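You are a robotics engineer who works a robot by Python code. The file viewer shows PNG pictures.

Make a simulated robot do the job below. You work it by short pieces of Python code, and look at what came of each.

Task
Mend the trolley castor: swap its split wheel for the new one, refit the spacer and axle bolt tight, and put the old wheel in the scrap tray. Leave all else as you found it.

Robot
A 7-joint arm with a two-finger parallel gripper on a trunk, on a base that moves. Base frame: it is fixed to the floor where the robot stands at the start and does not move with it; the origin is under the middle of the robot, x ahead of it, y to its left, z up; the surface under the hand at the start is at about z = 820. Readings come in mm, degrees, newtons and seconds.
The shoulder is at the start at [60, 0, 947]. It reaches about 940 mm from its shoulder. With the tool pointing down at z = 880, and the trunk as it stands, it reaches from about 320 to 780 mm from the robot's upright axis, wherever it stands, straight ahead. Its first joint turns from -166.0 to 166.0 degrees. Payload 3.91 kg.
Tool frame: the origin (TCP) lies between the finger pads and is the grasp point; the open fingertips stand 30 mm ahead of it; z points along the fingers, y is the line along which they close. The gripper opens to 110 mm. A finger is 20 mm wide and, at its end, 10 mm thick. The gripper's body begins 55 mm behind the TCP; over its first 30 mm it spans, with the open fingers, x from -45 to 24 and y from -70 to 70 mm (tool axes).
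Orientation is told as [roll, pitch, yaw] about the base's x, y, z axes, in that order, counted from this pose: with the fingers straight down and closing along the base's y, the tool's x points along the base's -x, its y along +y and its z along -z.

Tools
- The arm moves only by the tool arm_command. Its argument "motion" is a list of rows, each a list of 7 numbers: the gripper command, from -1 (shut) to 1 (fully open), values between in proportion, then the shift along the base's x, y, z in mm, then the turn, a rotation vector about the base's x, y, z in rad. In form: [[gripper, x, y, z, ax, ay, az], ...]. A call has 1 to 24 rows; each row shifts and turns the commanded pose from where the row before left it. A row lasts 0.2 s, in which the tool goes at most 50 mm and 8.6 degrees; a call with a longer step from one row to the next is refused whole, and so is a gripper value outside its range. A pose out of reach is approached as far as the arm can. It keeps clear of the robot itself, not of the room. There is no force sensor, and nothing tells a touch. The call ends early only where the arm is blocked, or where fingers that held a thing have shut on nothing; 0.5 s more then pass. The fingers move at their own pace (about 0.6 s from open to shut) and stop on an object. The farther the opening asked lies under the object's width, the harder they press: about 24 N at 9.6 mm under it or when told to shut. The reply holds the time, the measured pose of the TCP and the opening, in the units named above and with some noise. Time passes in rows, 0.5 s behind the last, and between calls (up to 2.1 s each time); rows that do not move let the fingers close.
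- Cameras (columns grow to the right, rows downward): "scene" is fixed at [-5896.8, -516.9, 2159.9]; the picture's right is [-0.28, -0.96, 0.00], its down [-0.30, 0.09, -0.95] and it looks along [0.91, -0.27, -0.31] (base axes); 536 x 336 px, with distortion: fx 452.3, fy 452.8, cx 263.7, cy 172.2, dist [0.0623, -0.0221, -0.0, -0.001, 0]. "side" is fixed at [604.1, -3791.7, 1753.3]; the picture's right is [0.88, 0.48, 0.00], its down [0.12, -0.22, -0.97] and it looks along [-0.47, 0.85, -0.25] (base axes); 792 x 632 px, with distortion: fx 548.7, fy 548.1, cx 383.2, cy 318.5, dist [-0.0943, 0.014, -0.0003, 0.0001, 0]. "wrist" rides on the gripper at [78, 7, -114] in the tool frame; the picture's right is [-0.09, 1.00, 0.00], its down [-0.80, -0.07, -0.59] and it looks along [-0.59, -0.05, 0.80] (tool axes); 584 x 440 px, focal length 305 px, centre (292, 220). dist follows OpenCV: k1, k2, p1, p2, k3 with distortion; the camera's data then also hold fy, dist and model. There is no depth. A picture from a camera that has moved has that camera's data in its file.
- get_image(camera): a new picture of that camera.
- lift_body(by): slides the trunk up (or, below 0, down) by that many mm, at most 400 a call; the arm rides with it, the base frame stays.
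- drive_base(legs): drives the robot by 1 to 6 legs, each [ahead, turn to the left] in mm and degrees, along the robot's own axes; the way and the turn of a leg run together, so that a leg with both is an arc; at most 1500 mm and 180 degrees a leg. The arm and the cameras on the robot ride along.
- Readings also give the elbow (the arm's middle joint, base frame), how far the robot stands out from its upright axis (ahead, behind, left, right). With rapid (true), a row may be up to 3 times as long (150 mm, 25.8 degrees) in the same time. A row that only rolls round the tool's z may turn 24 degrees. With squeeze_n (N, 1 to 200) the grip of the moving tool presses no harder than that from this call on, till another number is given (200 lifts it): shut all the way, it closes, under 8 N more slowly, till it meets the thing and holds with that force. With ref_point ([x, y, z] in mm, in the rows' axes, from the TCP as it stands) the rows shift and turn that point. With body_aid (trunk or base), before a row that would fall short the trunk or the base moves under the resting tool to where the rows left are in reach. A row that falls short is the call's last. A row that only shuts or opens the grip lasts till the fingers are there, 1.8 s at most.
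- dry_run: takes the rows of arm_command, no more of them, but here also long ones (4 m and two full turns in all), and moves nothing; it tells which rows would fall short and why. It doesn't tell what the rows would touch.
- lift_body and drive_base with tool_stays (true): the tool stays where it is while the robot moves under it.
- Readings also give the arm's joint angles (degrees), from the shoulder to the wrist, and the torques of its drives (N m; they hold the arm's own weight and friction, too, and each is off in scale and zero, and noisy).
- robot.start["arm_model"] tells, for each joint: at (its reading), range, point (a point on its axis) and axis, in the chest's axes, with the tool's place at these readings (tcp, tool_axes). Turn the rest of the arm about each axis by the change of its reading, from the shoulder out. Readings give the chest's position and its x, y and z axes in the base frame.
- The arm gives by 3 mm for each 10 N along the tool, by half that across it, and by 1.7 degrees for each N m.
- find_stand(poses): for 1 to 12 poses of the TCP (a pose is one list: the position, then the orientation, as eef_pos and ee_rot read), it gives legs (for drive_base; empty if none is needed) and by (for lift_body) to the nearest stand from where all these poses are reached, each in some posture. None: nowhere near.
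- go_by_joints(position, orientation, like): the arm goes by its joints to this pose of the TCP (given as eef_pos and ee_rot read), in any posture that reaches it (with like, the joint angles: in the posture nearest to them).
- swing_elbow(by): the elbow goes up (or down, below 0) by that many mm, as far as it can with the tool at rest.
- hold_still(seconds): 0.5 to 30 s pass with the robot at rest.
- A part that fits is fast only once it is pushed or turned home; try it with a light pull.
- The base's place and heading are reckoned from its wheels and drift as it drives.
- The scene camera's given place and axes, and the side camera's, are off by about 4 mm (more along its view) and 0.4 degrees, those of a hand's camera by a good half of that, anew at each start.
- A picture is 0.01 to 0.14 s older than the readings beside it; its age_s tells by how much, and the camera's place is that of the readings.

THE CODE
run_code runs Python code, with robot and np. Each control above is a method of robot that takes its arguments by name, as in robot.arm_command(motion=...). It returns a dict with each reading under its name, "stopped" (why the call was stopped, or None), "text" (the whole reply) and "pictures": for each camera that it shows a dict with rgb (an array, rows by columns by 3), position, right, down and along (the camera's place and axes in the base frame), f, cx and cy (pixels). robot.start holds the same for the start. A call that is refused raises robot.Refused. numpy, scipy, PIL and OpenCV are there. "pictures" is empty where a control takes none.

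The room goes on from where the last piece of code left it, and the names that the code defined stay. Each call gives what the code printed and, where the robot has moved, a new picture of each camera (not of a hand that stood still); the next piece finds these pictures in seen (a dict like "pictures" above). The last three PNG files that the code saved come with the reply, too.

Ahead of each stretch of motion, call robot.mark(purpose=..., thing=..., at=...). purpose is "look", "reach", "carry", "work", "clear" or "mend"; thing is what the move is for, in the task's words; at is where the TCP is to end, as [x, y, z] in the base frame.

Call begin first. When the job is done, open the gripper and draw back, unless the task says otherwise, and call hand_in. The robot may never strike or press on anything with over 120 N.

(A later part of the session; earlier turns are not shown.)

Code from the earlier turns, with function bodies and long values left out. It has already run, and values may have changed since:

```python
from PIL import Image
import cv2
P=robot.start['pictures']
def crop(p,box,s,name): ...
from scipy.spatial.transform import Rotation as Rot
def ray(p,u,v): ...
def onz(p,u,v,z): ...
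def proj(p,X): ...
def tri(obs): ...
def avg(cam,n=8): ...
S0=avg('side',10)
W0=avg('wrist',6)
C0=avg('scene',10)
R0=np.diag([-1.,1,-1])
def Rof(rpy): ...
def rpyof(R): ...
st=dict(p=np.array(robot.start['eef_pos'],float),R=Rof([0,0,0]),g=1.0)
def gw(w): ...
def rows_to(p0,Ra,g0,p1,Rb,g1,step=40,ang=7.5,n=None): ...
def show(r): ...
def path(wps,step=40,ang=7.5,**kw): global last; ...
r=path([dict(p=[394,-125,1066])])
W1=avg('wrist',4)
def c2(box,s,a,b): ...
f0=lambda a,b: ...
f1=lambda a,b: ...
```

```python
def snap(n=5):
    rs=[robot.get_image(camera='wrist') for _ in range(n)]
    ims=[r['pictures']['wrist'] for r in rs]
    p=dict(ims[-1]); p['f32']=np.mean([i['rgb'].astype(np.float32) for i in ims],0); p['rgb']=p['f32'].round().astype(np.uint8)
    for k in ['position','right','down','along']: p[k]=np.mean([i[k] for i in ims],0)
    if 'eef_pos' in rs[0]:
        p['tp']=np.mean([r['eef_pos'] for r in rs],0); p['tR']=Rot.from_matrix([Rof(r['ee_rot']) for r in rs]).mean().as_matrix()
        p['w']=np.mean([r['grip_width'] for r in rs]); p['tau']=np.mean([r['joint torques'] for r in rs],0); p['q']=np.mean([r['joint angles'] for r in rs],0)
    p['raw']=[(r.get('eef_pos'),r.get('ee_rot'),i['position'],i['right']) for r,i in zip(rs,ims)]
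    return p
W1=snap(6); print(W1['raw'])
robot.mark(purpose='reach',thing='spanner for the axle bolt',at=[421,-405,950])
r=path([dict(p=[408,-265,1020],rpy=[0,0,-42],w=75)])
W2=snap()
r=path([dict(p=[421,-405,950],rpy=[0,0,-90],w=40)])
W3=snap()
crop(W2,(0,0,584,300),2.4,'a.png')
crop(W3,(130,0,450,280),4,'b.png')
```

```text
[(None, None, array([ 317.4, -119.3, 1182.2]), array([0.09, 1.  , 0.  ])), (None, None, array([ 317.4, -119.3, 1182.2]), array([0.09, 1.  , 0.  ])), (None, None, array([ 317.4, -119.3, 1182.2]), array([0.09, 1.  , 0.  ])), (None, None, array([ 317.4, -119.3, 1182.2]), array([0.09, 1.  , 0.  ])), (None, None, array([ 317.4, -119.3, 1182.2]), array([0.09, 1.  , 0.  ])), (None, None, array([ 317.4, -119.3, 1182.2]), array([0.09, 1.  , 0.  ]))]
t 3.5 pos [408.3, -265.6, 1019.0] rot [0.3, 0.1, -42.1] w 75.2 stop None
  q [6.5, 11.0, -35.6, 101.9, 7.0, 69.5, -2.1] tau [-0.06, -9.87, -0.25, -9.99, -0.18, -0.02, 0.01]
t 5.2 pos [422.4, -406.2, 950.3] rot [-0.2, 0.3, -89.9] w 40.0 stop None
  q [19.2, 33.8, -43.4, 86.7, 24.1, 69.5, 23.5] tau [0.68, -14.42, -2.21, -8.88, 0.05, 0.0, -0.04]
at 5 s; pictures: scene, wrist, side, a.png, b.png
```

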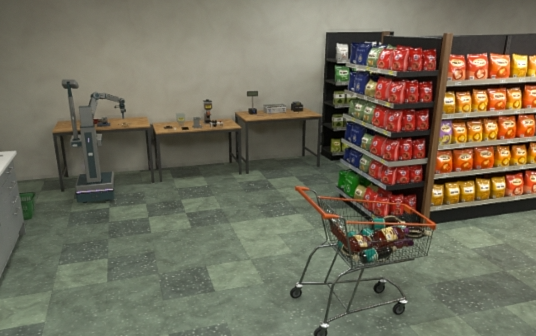

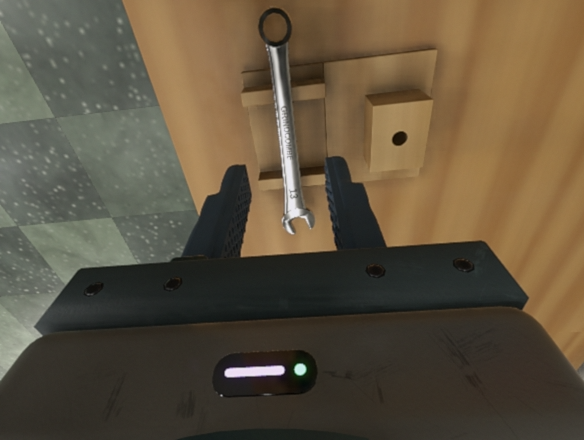

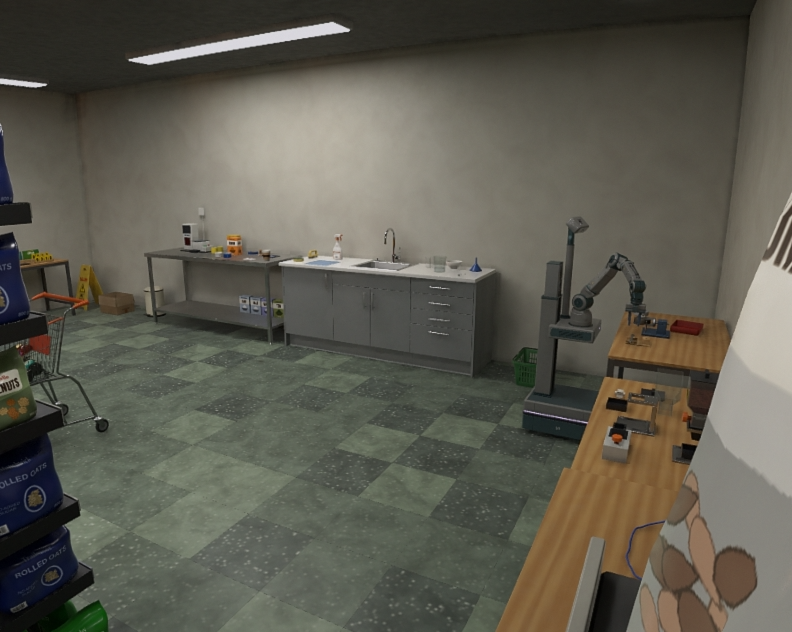

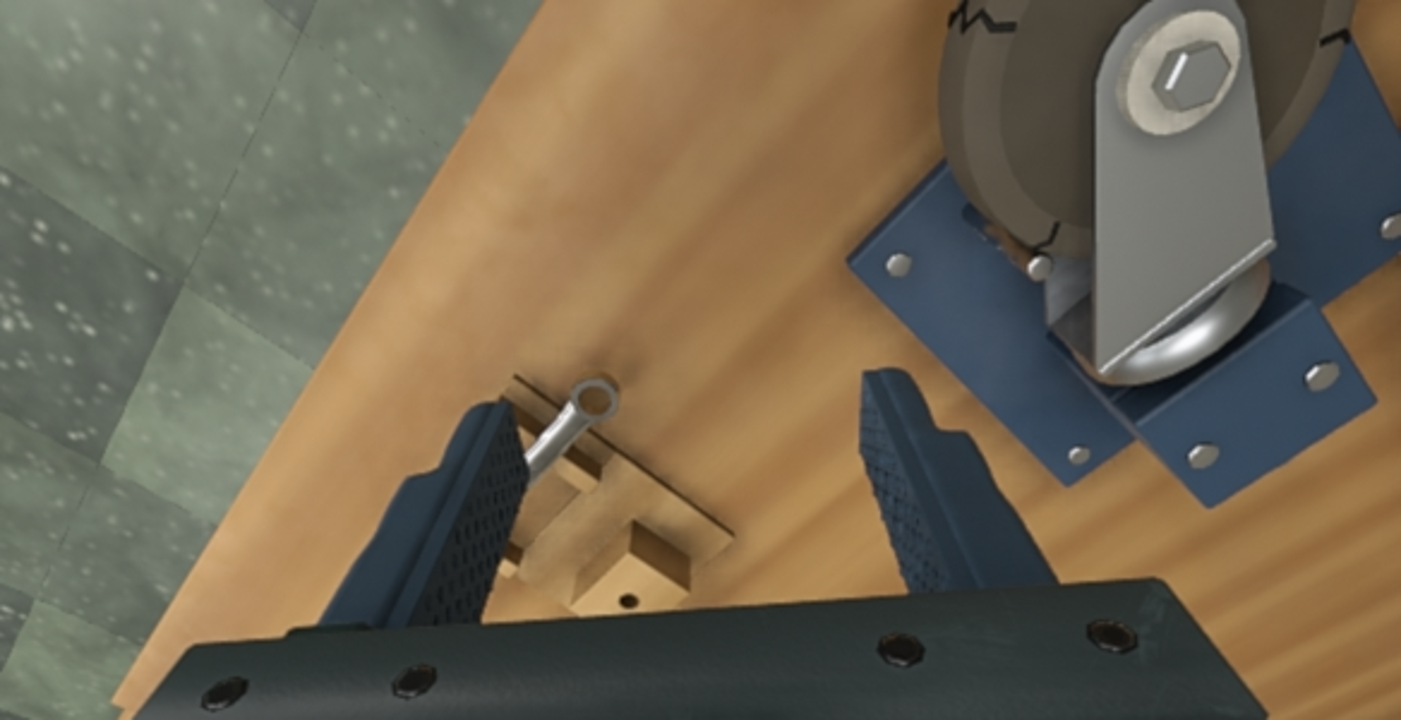

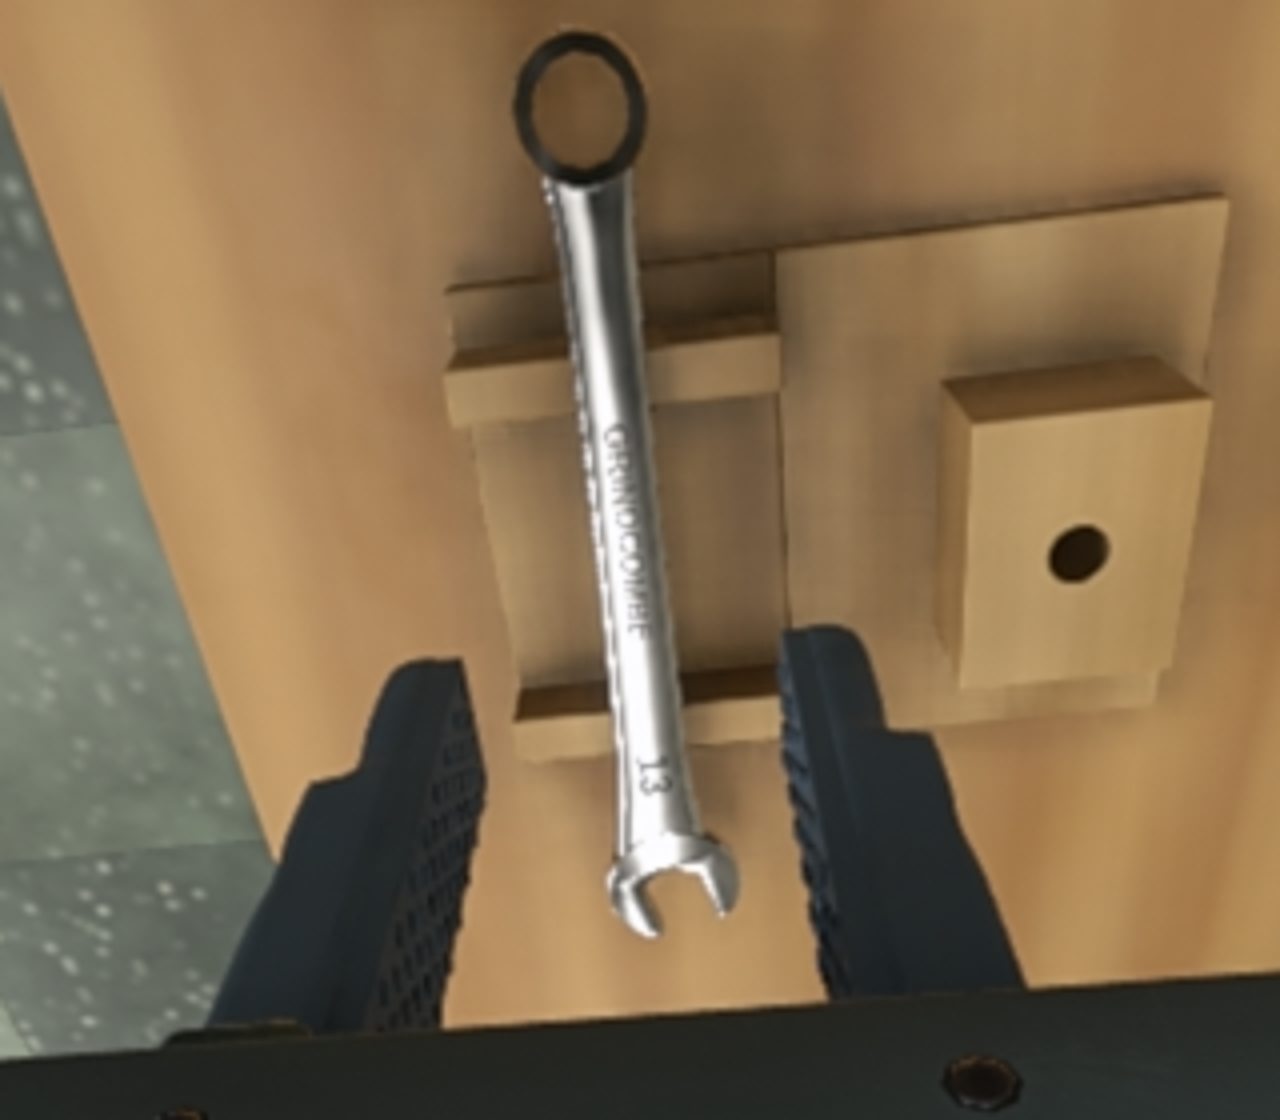

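```python
np.set_printoptions(precision=4,suppress=True)
for n,p in [('s',P['wrist']),('0',W0),('1',W1),('2',W2),('3',W3),('seen',seen['wrist'])]:
    print(n,p['position'],p['right'],p['down'],p['along'])
print(W2['raw']);print(W3['raw'])
r=robot.get_image(camera='wrist'); print(r.keys(), r['text'])
np.set_printoptions(precision=2,suppress=True)
crop(W2,(340,0,584,220),5,'a.png')
crop(W2,(195,145,315,265),10,'b.png')
crop(W3,(250,0,305,55),20,'c.png')
```

```text
s [ 310.   144.3 1186.8] [ 0.0895  0.996  -0.0002] [ 0.8007 -0.0718  0.5947] [ 0.5923 -0.0534 -0.8039]
0 [ 310.   144.3 1186.8] [ 0.0895  0.996  -0.0002] [ 0.8007 -0.0718  0.5947] [ 0.5923 -0.0534 -0.8039]
1 [ 317.4 -119.3 1182.2] [0.0876 0.9962 0.0029] [ 0.8014 -0.0722  0.5938] [ 0.5917 -0.0496 -0.8046]
2 [ 354.3 -208.7 1135. ] [0.7314 0.6819 0.002 ] [ 0.5488 -0.5905  0.5916] [ 0.4046 -0.4317 -0.8062]
3 [ 429.1 -328.  1065.4] [ 0.9964 -0.0853 -0.0035] [-0.0667 -0.8044  0.5903] [-0.0531 -0.5879 -0.8071]
seen [ 429.1 -328.  1065.4] [ 0.9964 -0.0853 -0.0035] [-0.0667 -0.8044  0.5903] [-0.0531 -0.5879 -0.8071]
[(None, None, array([ 354.3, -208.7, 1135. ]), array([0.7314, 0.6819, 0.002 ])), (None, None, array([ 354.3, -208.7, 1135. ]), array([0.7314, 0.6819, 0.002 ])), (None, None, array([ 354.3, -208.7, 1135. ]), array([0.7314, 0.6819, 0.002 ])), (None, None, array([ 354.3, -208.7, 1135. ]), array([0.7314, 0.6819, 0.002 ])), (None, None, array([ 354.3, -208.7, 1135. ]), array([0.7314, 0.6819, 0.002 ]))]
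[(None, None, array([ 429.1, -328. , 1065.4]), array([ 0.9964, -0.0853, -0.0035])), (None, None, array([ 429.1, -328. , 1065.4]), array([ 0.9964, -0.0853, -0.0035])), (None, None, array([ 429.1, -328. , 1065.4]), array([ 0.9964, -0.0853, -0.0035])), (None, None, array([ 429.1, -328. , 1065.4]), array([ 0.9964, -0.0853, -0.0035])), (None, None, array([ 429.1, -328. , 1065.4]), array([ 0.9964, -0.0853, -0.0035]))]
dict_keys(['stopped', 'text', 'taken', 'pictures']) taken
at 5 s; pictures: a.png, b.png, c.png
```

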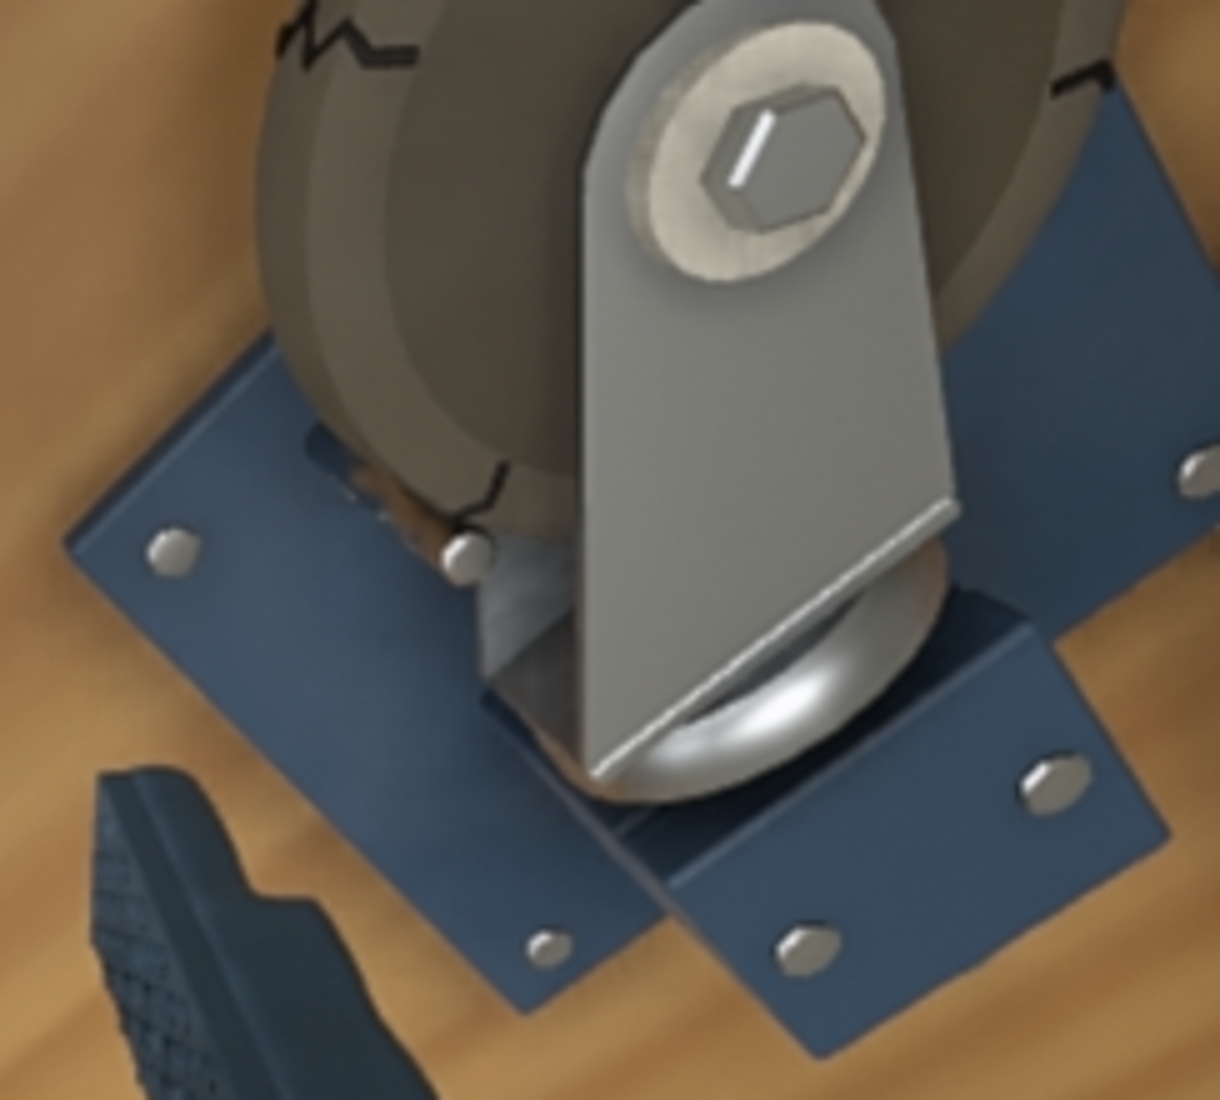

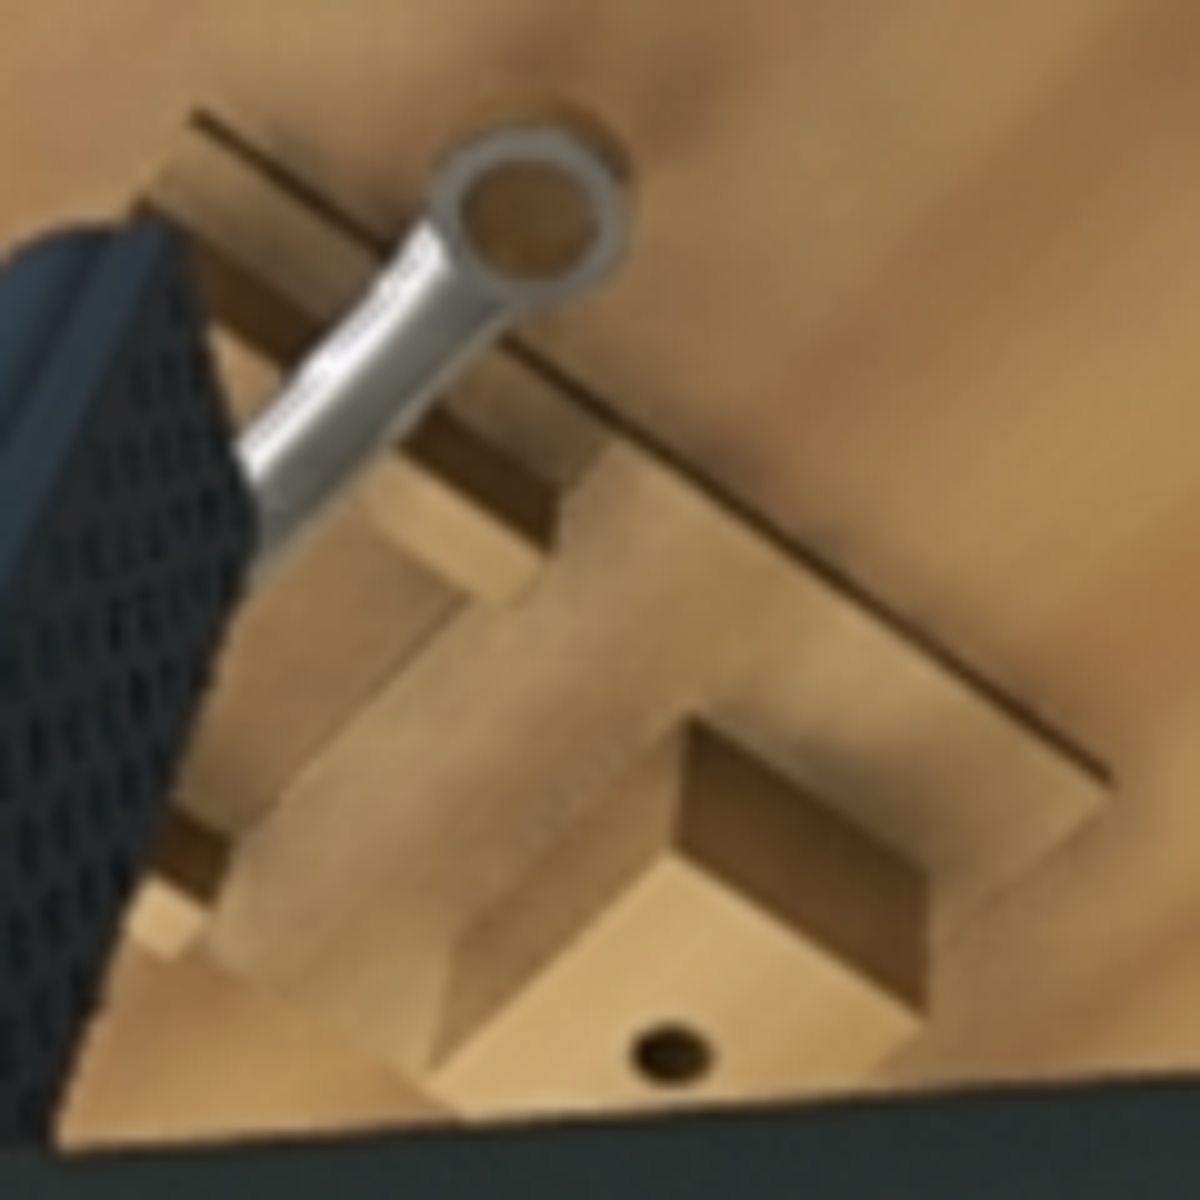

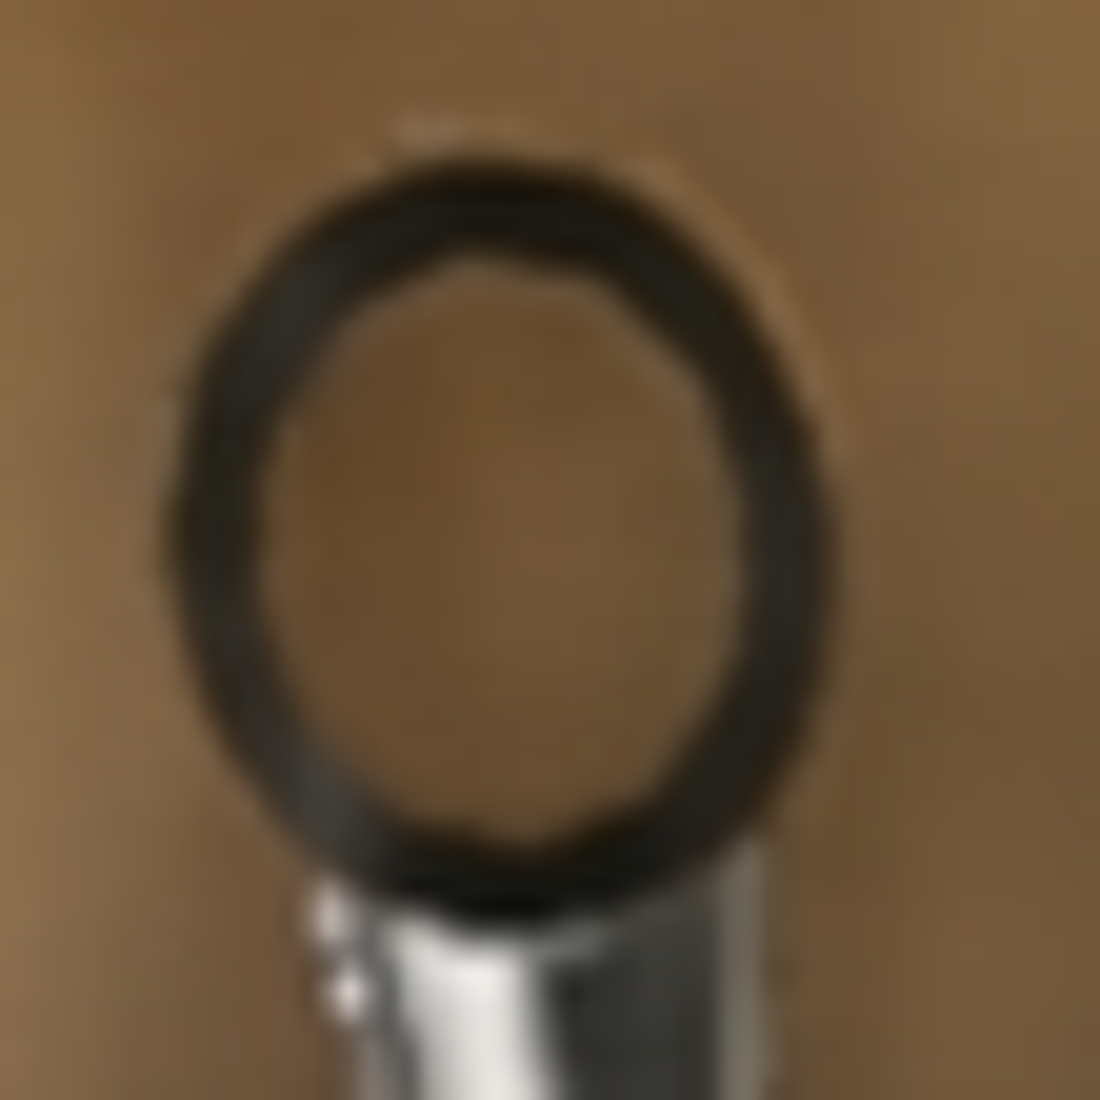

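```python
from scipy.optimize import least_squares
from scipy.ndimage import map_coordinates, gaussian_filter
def camR(p):
    M=np.stack([p['right'],p['down'],p['along']],1); U,_,Vt=np.linalg.svd(M); return U@Vt
reads=[(W0,[387.6,138.1,1072.6],[0,0,-0.1]),(W0,[387.7,137.9,1072.8],[0.01,0,0]),(W1,[394.2,-124.7,1066.7],[0.2,0,0.1]),(W2,[408.3,-265.6,1019.0],[0.3,0.1,-42.1]),(W3,[422.4,-406.2,950.3],[-0.2,0.3,-89.9])]
Rct=Rof([0.01,0,0]).T@camR(W0)
for p,t,o in reads:
    Rt=camR(p)@Rct.T; print(rpyof(Rt),o,Rt.T@(p['position']-t))
tct=np.mean([(camR(p)@Rct.T).T@(p['position']-t) for p,t,o in reads],0); print(tct)
def tool(p):
    Rt=camR(p)@Rct.T; return p['position']-Rt@tct,Rt
cal=np.zeros(6)
def cam(p,c=None):
    c=cal if c is None else c
    t,Rt=tool(p); return t+Rt@(tct+c[:3]), Rt@Rot.from_rotvec(np.radians(c[3:6])).as_matrix()@Rct
F=304.8
def pj(p,X,c=None):
    o,R=cam(p,c); Y=(np.array(X,float)-o)@R
    return Y[...,:2]/Y[...,2:]*F+[292,220]
def bk(p,u,v,z,c=None):
    o,R=cam(p,c); d=R@np.array([(u-292)/F,(v-220)/F,1]); return o+d*(z-o[2])/d[2]
def T(obs,c=None):
    A=np.zeros((3,3));b=np.zeros(3)
    for p,u,v in obs:
        o,R=cam(p,c); d=R@np.array([(u-292)/F,(v-220)/F,1]); d/=np.linalg.norm(d); M=np.eye(3)-np.outer(d,d); A+=M;b+=M@o
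    return np.linalg.solve(A,b)
def mk(p,x0,y0,s): return lambda a,b:(p,x0+a/s,y0+b/s)
a0=mk(W0,0,110,6);a1=mk(W1,190,60,6);b1=mk(W1,0,85,8);a2=mk(W2,340,0,5);b2=mk(W2,195,145,10);b3=mk(W3,130,0,4);c3=mk(W3,250,0,20)
LM=dict(pinL=[a0(578,581),a1(844,751)],cr1=[a0(128,300),a1(565,431)],cr2=[a0(291,350),a1(714,486)],cr3=[a0(476,617),a1(753,787),a2(1053,88)],
cr4=[a1(401,474),a2(416,55)],cr5=[a1(341,769),a2(504,463)],pinR=[a1(303,802),a2(466,560)],riv1=[a1(192,620),a2(173,553)],riv2=[a1(320,1103),a2(548,948)],
fork1=[a0(130,826),a1(294,1015),a2(596,782)],plate3=[a1(283,1143),a2(527,1015)],
ring=[b1(793,377),b2(530,215),c3(500,552)],hole=[b1(556,931),b2(672,1054),b3(1079,553)],bt1=[b1(642,803),b2(672,848),b3(973,423)],bt2=[b1(766,1014),b2(926,1022),b3(1211,397)],bt3=[b1(338,836),b2(425,1083),b3(960,690)],
bb1=[b1(738,725),b2(690,712),b3(942,381)],bb2=[b1(848,918),b2(930,875),b3(1157,356)],r1=[b1(680,572),b2(550,558),b3(779,331)],r2=[b1(463,175),b3(446,370)],
bd1=[b1(612,130),b2(197,107),b3(450,287)],bd2=[b1(1025,938),b2(1113,772),b3(1221,192)],new=[(W0,519/2.2,346/2.2),(W1,1145/2.2,282/2.2)])
def BA():
    global cal,LX
    names=list(LM); x0=np.concatenate([cal]+[T(LM[n]) for n in names])
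    def res(x):
        r=[x[:3]/2.0,x[3:6]/0.2]
        for i,n in enumerate(names):
            for p,u,v in LM[n]: r.append((pj(p,x[6+3*i:9+3*i],x[:6])-[u,v])/0.25)
        return np.concatenate(r)
    s=least_squares(res,x0,loss='soft_l1'); cal=s.x[:6]; C=np.linalg.inv(s.jac.T@s.jac)
    print('cal',cal,'sd',np.sqrt(np.diag(C))[:6],'rms',np.sqrt(np.mean(s.fun[6:]**2))*.25)
    LX={n:s.x[6+3*i:9+3*i] for i,n in enumerate(names)}
    for n in names: print(n,LX[n],np.round([np.linalg.norm(pj(p,LX[n])-[u,v]) for p,u,v in LM[n]],2))
BA()
def ortho(p,c,z,half,s,name=None,gain=1):
    hx,hy=(half,half) if np.isscalar(half) else half
    xs=c[0]-hx+(np.arange(int(2*hx*s))+.5)/s; ys=c[1]-hy+(np.arange(int(2*hy*s))+.5)/s
    X,Y=np.meshgrid(xs,ys,indexing='ij'); uv=pj(p,np.stack([X,Y,np.full_like(X,z)],-1))-0.5
    im=cv2.remap(p['rgb'],uv[...,0].astype(np.float32),uv[...,1].astype(np.float32),cv2.INTER_CUBIC)
    im=np.clip(im*float(gain),0,255).astype(np.uint8)
    if name: Image.fromarray(im).save(name)
    return im   # rows: +x, columns: +y
Image.fromarray(np.vstack([ortho(W3,(421,-420),849,(35,105),6),ortho(W1,(421,-420),849,(35,105),6)])).save('a.png')
Image.fromarray(np.hstack([ortho(W,(456.5,-141),929,20,12) for W in (W0,W1,W2)])).save('b.png')
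crop(W3,(180,140,400,270),6,'c.png')
```

```text
[0.01 0.   0.  ] [0, 0, -0.1] [  77.6     6.22 -114.2 ]
[0.01 0.   0.  ] [0.01, 0, 0] [  77.7     6.42 -114.  ]
[0.2  0.05 0.11] [0.2, 0, 0.1] [  76.89    5.94 -115.41]
[  0.16   0.21 -41.87] [0.3, 0.1, -42.1] [  78.61    6.64 -115.7 ]
[ -0.15   0.33 -89.76] [-0.2, 0.3, -89.9] [  78.83    6.73 -114.67]
[  77.93    6.39 -114.8 ]
cal [ 2.23  4.98 -0.02 -0.08 -0.33  0.06] sd [0.62 0.61 2.   0.07 0.11 0.06] rms 0.2296443587427071
pinL [480.75 -86.82 903.32] [0.14 0.13]
cr1 [ 416.63 -129.24  909.32] [0.38 0.3 ]
cr2 [ 427.36 -107.03  909.91] [0.2  0.18]
cr3 [ 481.65 -103.11  910.62] [0.37 0.6  0.51]
cr4 [ 420.53 -154.97  911.71] [0.03 0.02]
cr5 [ 469.67 -172.98  913.42] [0.81 0.19]
pinR [ 482.21 -183.    904.39] [0.22 0.13]
riv1 [ 477.64 -214.78  834.75] [0.14 0.1 ]
riv2 [ 608.16 -211.56  838.94] [0. 0.]
fork1 [ 518.94 -189.    918.51] [0.15 0.82 0.11]
plate3 [ 624.24 -224.59  835.13] [0.16 0.1 ]
ring [ 422.   -341.06  845.32] [0.21 0.53 0.1 ]
hole [ 503.84 -415.38  853.81] [0.22 0.17 0.06]
bt1 [ 483.54 -391.18  852.34] [0.42 0.25 0.07]
bt2 [ 522.46 -389.79  854.04] [0.16 0.65 0.1 ]
bt3 [ 485.12 -442.81  850.94] [0.03 0.61 0.17]
bb1 [ 483.85 -391.33  824.59] [0.45 0.29 0.29]
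bb2 [ 523.09 -390.22  825.07] [0.6  0.63 0.05]
r1 [ 452.11 -376.79  838.65] [0.19 0.21 0.02]
r2 [ 393.12 -378.46  837.4 ] [0.01 0.01]
bd1 [ 393.05 -368.55  817.79] [0.35 0.36 0.05]
bd2 [ 531.94 -364.74  819.89] [0.19 0.61 0.09]
new [431.3   83.79 913.01] [0.2  0.18]
at 5 s; pictures: a.png, b.png, c.png
```

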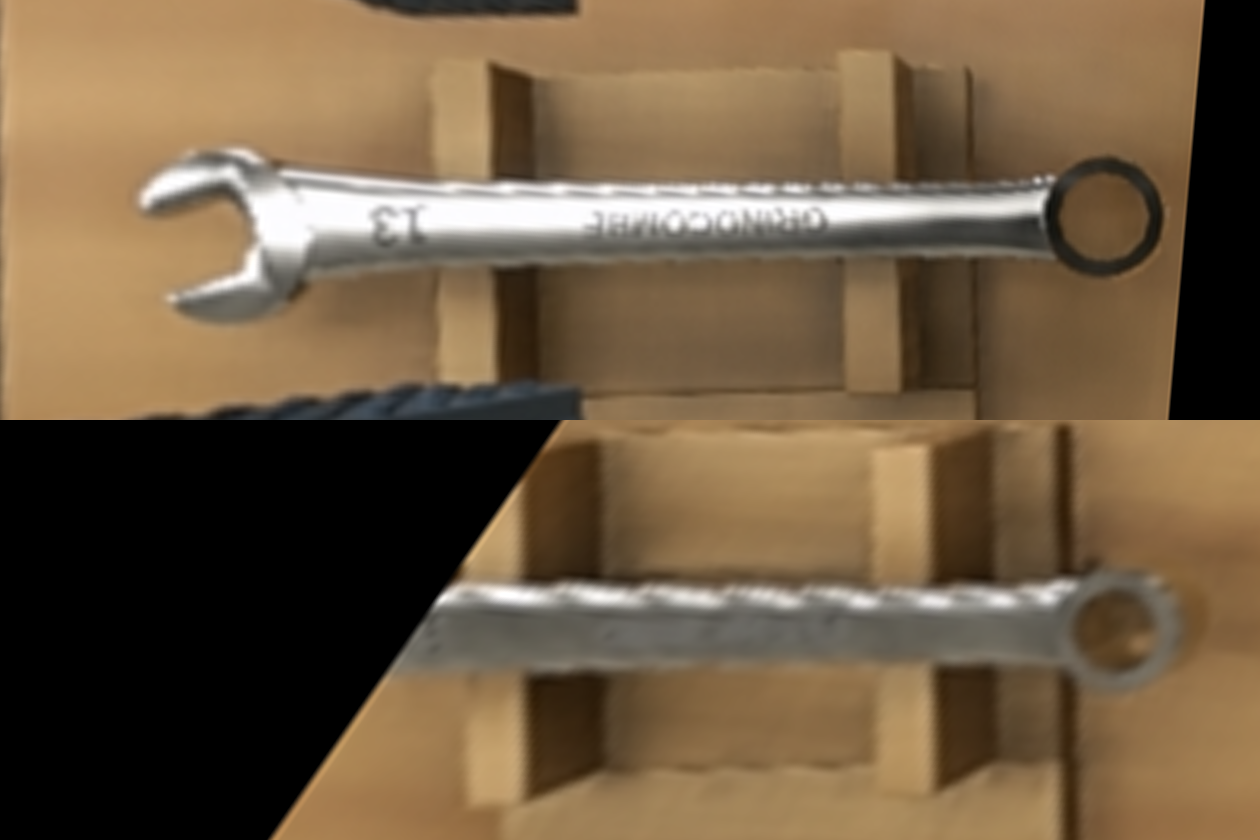

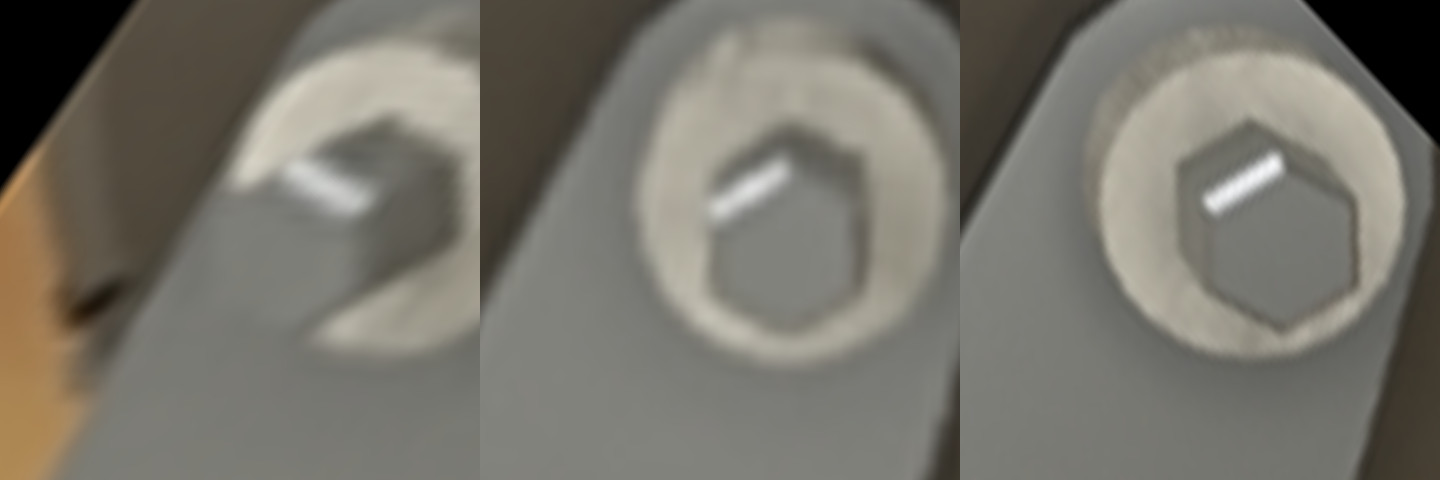

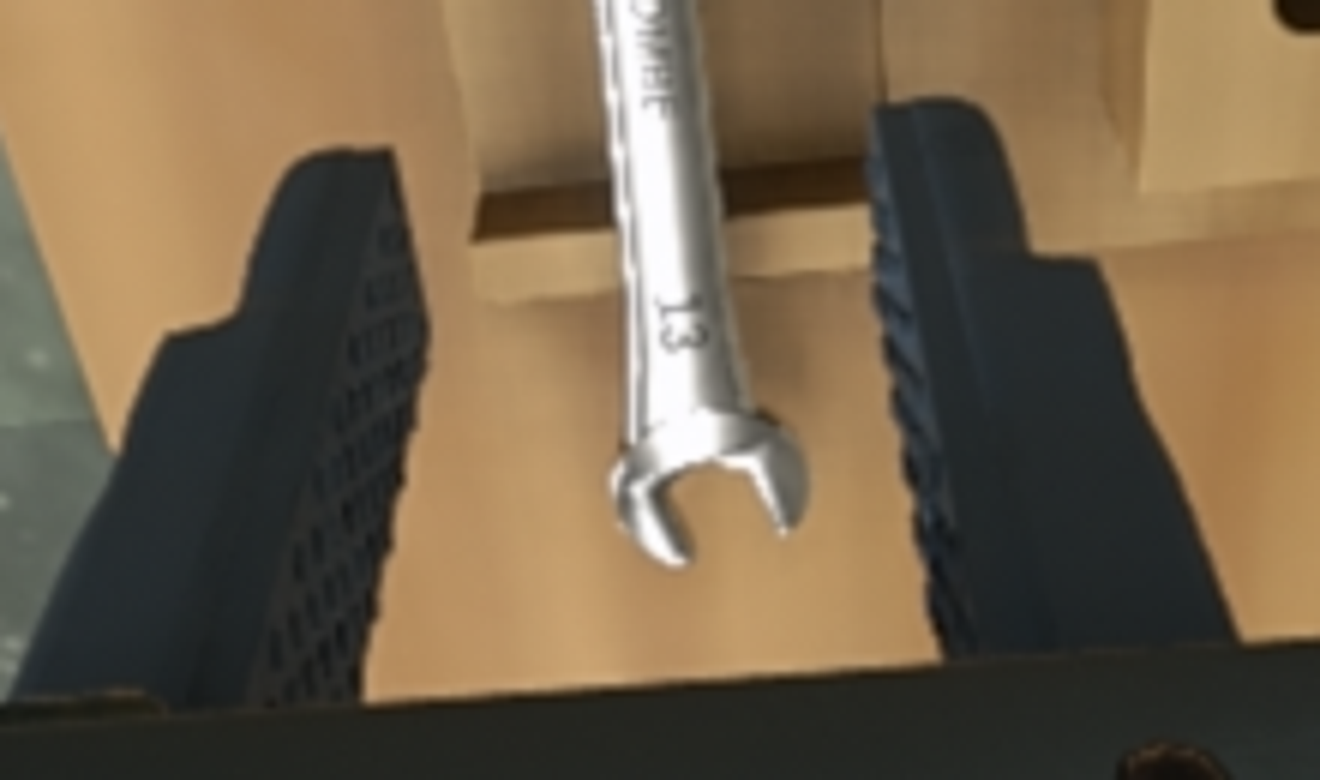

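```python
FING=[(-20,1,180+392/6,140+148/6),(20,1,180+873/6,140+106/6),(-20,-1,180+430/6,140+335/6),(37.55,1,340+98/5,773/5),(37.55,-1,340+90/5,942/5),(-37.55,1,195+18,145+22.2),(-37.55,-1,195+26,145+52.5),(-55,1,1085/6,110+362/6),(-55,-1,1146/6,110+540/6),(55,1,866/2.2,335/2.2)]
def pt(X,c=None):
    c=cal if c is None else c
    Y=(np.array(X,float)-tct-c[:3])@(Rot.from_rotvec(np.radians(c[3:6])).as_matrix()@Rct); return Y[...,:2]/Y[...,2:]*F+[292,220]
def bt(u,v,z,c=None):
    c=cal if c is None else c
    o=tct+c[:3]; d=Rot.from_rotvec(np.radians(c[3:6])).as_matrix()@Rct@np.array([(u-292)/F,(v-220)/F,1]); return o+d*(z-o[2])/d[2]
for y,sx,u,v in FING: print(y,sx,bt(u,v,30,np.zeros(6)),bt(u,v,30))
```

```text
-20 1 [  9.13 -24.26  30.  ] [ 10.36 -19.22  30.  ]
20 1 [ 9.34 17.43 30.  ] [10.5  22.59 30.  ]
-20 -1 [-10.04 -24.17  30.  ] [ -8.92 -19.18  30.  ]
37.55 1 [ 9.48 34.79 30.  ] [10.61 40.01 30.  ]
37.55 -1 [-10.5   34.75  30.  ] [-9.51 39.97 30.  ]
-37.55 1 [  9.2  -41.39  30.  ] [ 10.46 -36.39  30.  ]
-37.55 -1 [ -9.59 -41.48  30.  ] [ -8.44 -36.53  30.  ]
-55 1 [  8.93 -58.73  30.  ] [ 10.22 -53.76  30.  ]
-55 -1 [ -9.71 -58.7   30.  ] [ -8.53 -53.8   30.  ]
55 1 [ 9.22 51.94 30.  ] [10.32 57.22 30.  ]
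at 5 s; pictures: none, as the robot has not moved
```

```python
def cam(p,c=None,e=None):
    c=cal if c is None else c
    if 'tl' not in p: p['tl']=tool(p)
    t,Rt=p['tl']; e=p.get('e',np.zeros(6)) if e is None else e
    return t+e[:3]+Rt@(tct+c[:3]), Rot.from_rotvec(np.radians(e[3:])).as_matrix()@Rt@Rot.from_rotvec(np.radians(c[3:6])).as_matrix()@Rct
def BA(sp=0.4,sr=0.08,verbose=True):
    global cal,LX
    names=list(LM); V=[]
    for n in names:
        for p,u,v in LM[n]:
            if not any(p is q for q in V): V.append(p)
    idx={id(p):i for i,p in enumerate(V)}; nv=len(V); o=8+6*nv
    x0=np.concatenate([cal,[0.4,9.6],np.zeros(6*nv)]+[T(LM[n]) for n in names])
    def res(x):
        c=x[:6]; E=x[8:o].reshape(-1,6); cs=[cam(p,c,E[i]) for i,p in enumerate(V)]
        r=[c[:3]/2.5,c[3:]/0.2,[x[6]/0.5],(E[:,:3]/sp).ravel(),(E[:,3:]/sr).ravel()]
        for y,sx,u,v in FING: r.append((pt([sx*x[7],y+np.sign(y)*x[6],30],c)-[u,v])/0.5)
        for i,n in enumerate(names):
            for p,u,v in LM[n]:
                oo,R=cs[idx[id(p)]]; Y=(x[o+3*i:o+3+3*i]-oo)@R; r.append((Y[:2]/Y[2]*F+[292,220]-[u,v])/0.3)
        return np.concatenate(r)
    s=least_squares(res,x0,loss='soft_l1'); cal=s.x[:6]; C=np.linalg.inv(s.jac.T@s.jac)
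    for i,p in enumerate(V): p['e']=s.x[8+6*i:14+6*i]; print(' view',p['position'],p['e'])
    print('cal',cal,s.x[6:8],'sd',np.sqrt(np.diag(C))[:6],'cost',s.cost)
    LX={n:s.x[o+3*i:o+3+3*i] for i,n in enumerate(names)}
    if verbose:
        for n in names: print(n,LX[n],np.round([np.linalg.norm(pj(p,LX[n])-[u,v]) for p,u,v in LM[n]],2))
LM.pop('cr5')
BA(0.6,0.15)
```

```text
view [ 310.   144.3 1186.8] [ 0.05 -0.03 -0.15  0.03  0.03 -0.01]
 view [ 317.4 -119.3 1182.2] [-0.5   0.36  0.14  0.05 -0.02  0.03]
 view [ 354.3 -208.7 1135. ] [ 0.53 -0.45 -0.2  -0.01 -0.02 -0.08]
 view [ 429.1 -328.  1065.4] [-0.06  0.08  0.21  0.01  0.04  0.04]
cal [ 0.91  3.45 -1.38 -0.01  0.05  0.02] [0.9  9.63] sd [0.65 0.4  0.87 0.12 0.15 0.11] cost 16.807939646814297
pinL [479.65 -87.92 904.08] [0.05 0.05]
cr1 [ 415.75 -130.4   910.39] [0.21 0.19]
cr2 [ 426.45 -108.18  910.96] [0.05 0.05]
cr3 [ 481.14 -104.57  910.92] [0.27 0.31 0.29]
cr4 [ 420.32 -156.35  910.95] [0.07 0.05]
pinR [ 482.6  -184.59  902.79] [0.26 0.15]
riv1 [ 477.16 -216.38  833.56] [0.13 0.1 ]
riv2 [ 609.27 -213.25  835.98] [0.07 0.05]
fork1 [ 518.62 -190.79  918.3 ] [0.13 0.38 0.11]
plate3 [ 625.55 -226.4   831.93] [0.22 0.14]
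ring [ 420.15 -340.67  848.85] [0.16 0.15 0.12]
hole [ 501.21 -414.13  856.91] [0.03 0.21 0.09]
bt1 [ 481.11 -390.25  855.54] [0.22 0.08 0.13]
bt2 [ 519.88 -388.95  856.68] [0.15 0.43 0.13]
bt3 [ 482.63 -440.96  854.43] [0.13 0.24 0.18]
bb1 [ 481.25 -390.15  828.32] [0.49 0.08 0.15]
bb2 [ 520.2  -389.04  828.49] [0.57 0.15 0.09]
r1 [ 449.94 -375.94  842.23] [0.11 0.12 0.09]
r2 [ 391.57 -377.67  841.09] [0.09 0.08]
bd1 [ 391.43 -367.73  821.92] [0.19 0.39 0.12]
bd2 [ 529.02 -363.82  823.25] [0.07 0.08 0.02]
new [430.09  82.32 914.23] [0.01 0.01]
at 5 s; pictures: none, as the robot has not moved
```

```python
robot.mark(purpose='reach',thing='spanner',at=[421,-402,864])
r=path([dict(p=[420.3,-401.5,888],rpy=[0,0,-89],w=32,step=25)])
W4=snap()
print(tool(W4)[0],rpyof(tool(W4)[1]))
Image.fromarray(np.vstack([ortho(W,(421,-420),847,(30,105),6) for W in (W1,W3,W4)])).save('a.png')
crop(W4,(180,0,500,280),4,'b.png')
```

```text
t 6.3 pos [420.8, -399.8, 888.3] rot [0.1, -0.2, -88.9] w 32.1 stop None
  q [19.7, 36.5, -40.8, 93.1, 26.5, 60.3, 20.6] tau [0.32, -15.65, -2.62, -8.45, 0.03, -0.06, 0.04]
[ 421.24 -401.25  887.02] [  0.24  -0.11 -88.79]
at 6 s; pictures: scene, wrist, side, a.png, b.png
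```

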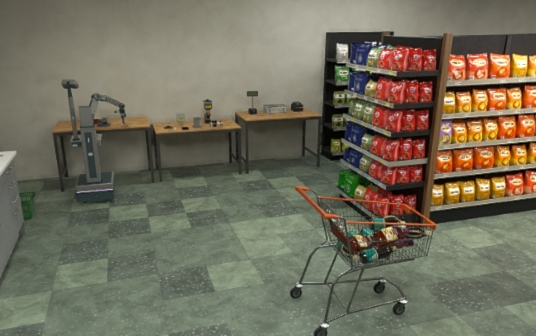

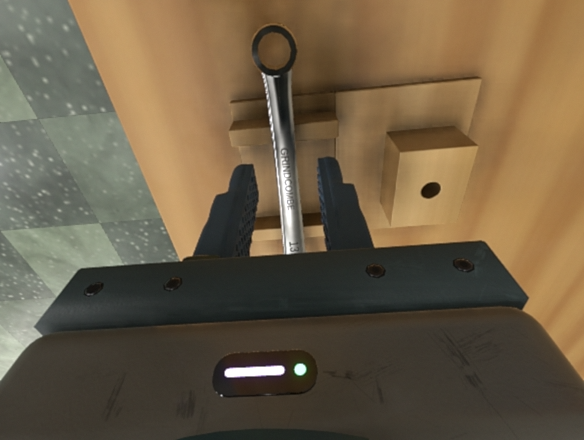

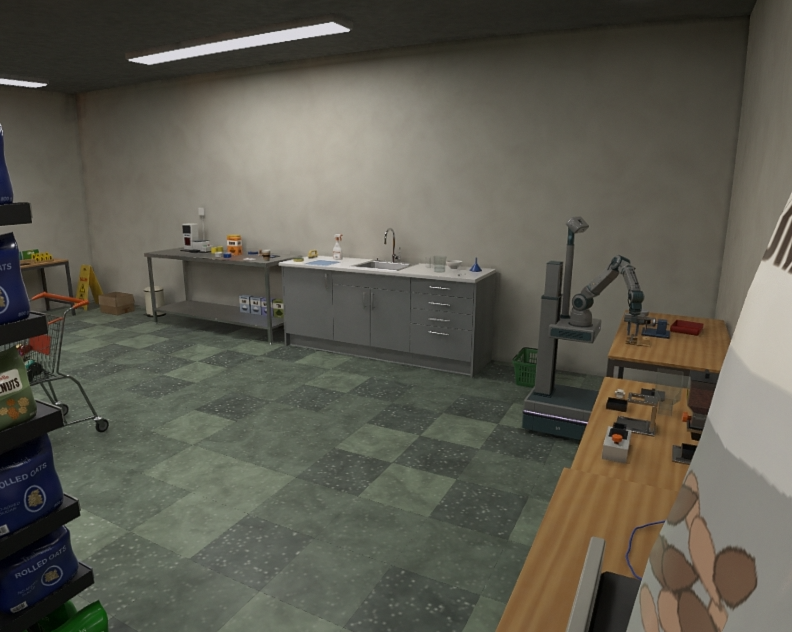

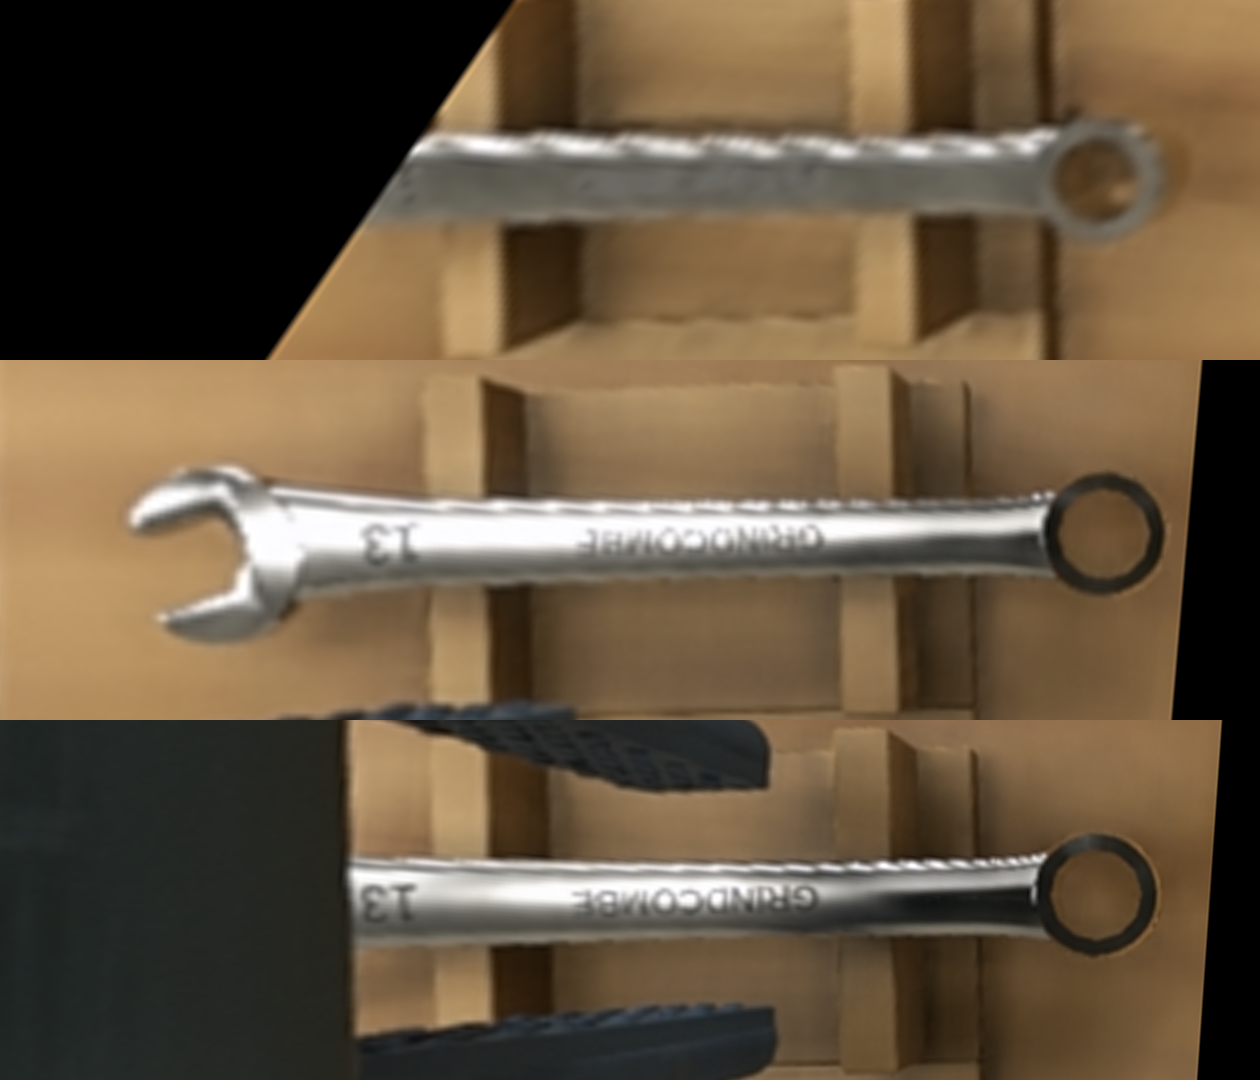

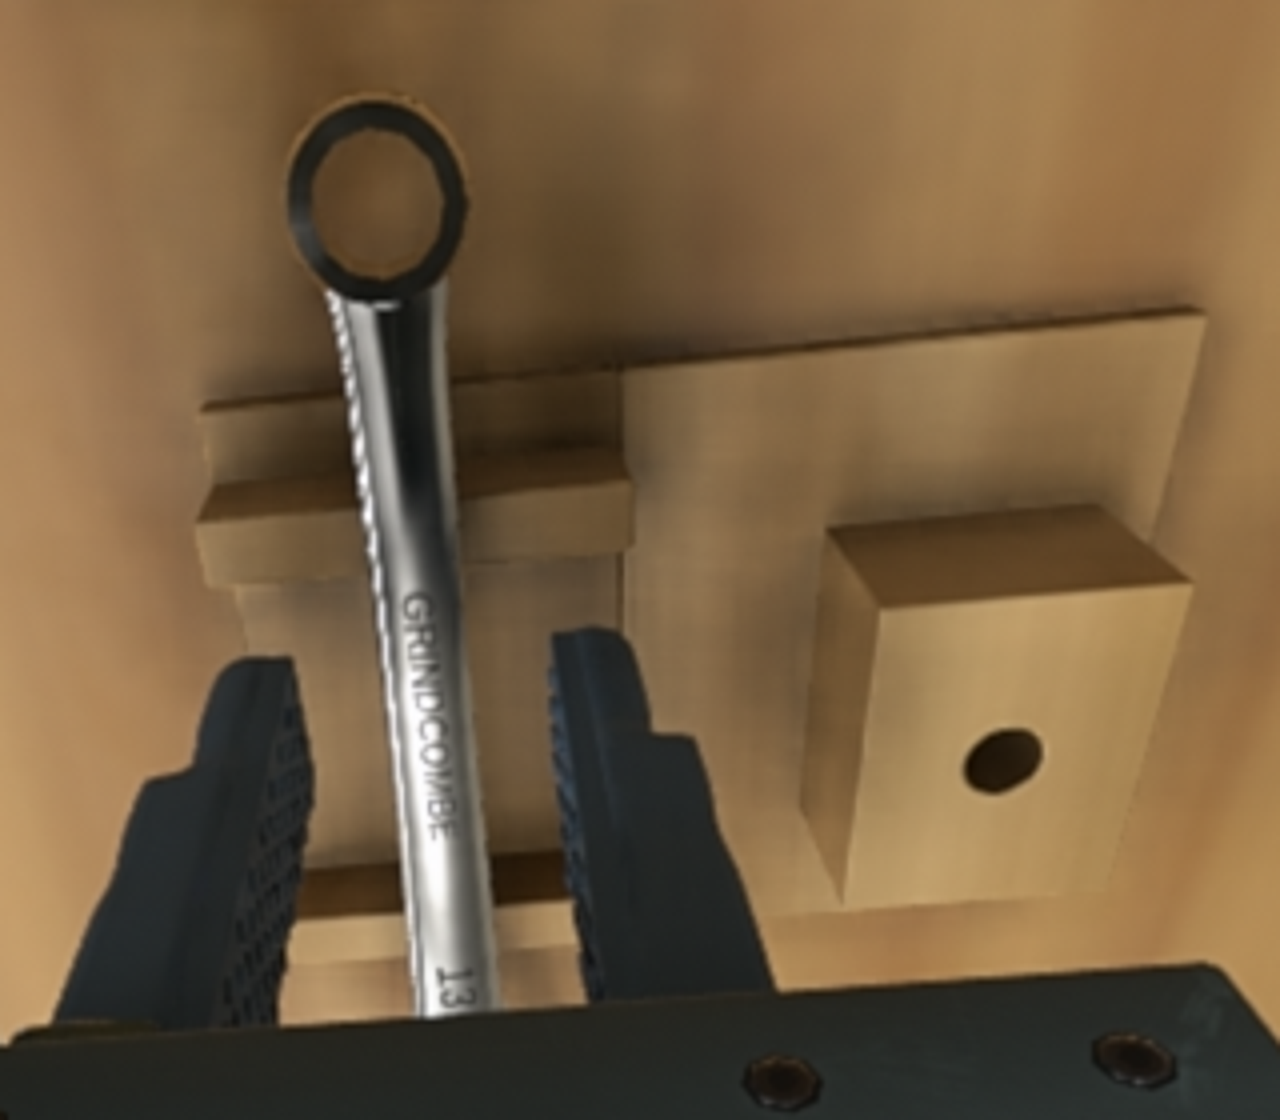

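```python
for i in range(4):
    r=robot.hold_still(seconds=0.5); p=robot.get_image(camera='wrist')['pictures']['wrist']
    print(r['clock'],r['eef_pos'],r['ee_rot'],tool(p)[0],rpyof(tool(p)[1]),r['joint angles'],r['joint torques'],r['chest position'])
AM=robot.start['arm_model']
def fk(q):
    M=np.eye(4); J=[]
    for i in range(7):
        a=np.array(AM['axis'][i]);a=a/np.linalg.norm(a); c=np.array(AM['point'][i])
        J.append((M[:3,:3]@a,M[:3,:3]@c+M[:3,3]))
        Rr=Rot.from_rotvec(a*np.radians(q[i]-AM['at'][i])).as_matrix(); N=np.eye(4);N[:3,:3]=Rr;N[:3,3]=c-Rr@c; M=M@N
    t=M[:3,:3]@AM['tcp']+M[:3,3]
    return t+[-0.2,-0.1,947.2],M[:3,:3]@np.array(AM['tool_axes']).T,np.array([np.r_[np.cross(a,t-c)/1000,a] for a,c in J]).T
t,R,J=fk(r['joint angles']);print(t,rpyof(R))
```

```text
6.8 [420.7, -400.3, 888.3] [0.1, -0.2, -88.9] [ 421.19 -401.78  887.05] [  0.26  -0.13 -88.78] [19.8, 36.5, -40.8, 93.1, 26.5, 60.3, 20.5] [0.49, -15.21, -3.12, -8.86, -0.04, 0.05, 0.0] [-0.1, -0.2, 947.0]
7.3 [420.8, -400.3, 888.3] [0.1, -0.2, -88.9] [ 421.19 -401.8   887.06] [  0.26  -0.13 -88.78] [19.8, 36.5, -40.8, 93.1, 26.5, 60.3, 20.5] [0.67, -15.34, -3.14, -8.59, 0.0, 0.06, -0.02] [-0.1, -0.2, 947.0]
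7.8 [420.8, -400.3, 888.3] [0.1, -0.2, -88.9] [ 421.19 -401.8   887.06] [  0.26  -0.13 -88.78] [19.8, 36.5, -40.8, 93.1, 26.5, 60.3, 20.5] [0.47, -15.18, -2.88, -8.6, -0.04, 0.04, -0.01] [-0.2, -0.2, 947.0]
8.3 [420.8, -400.3, 888.3] [0.1, -0.2, -88.9] [ 421.19 -401.8   887.06] [  0.26  -0.13 -88.78] [19.8, 36.5, -40.8, 93.1, 26.5, 60.3, 20.5] [0.55, -15.31, -2.86, -8.64, 0.0, 0.07, 0.02] [-0.2, -0.2, 947.0]
[ 419.75 -400.75  887.57] [  0.02  -0.16 -88.87]
at 8 s; pictures: scene, wrist, side
```

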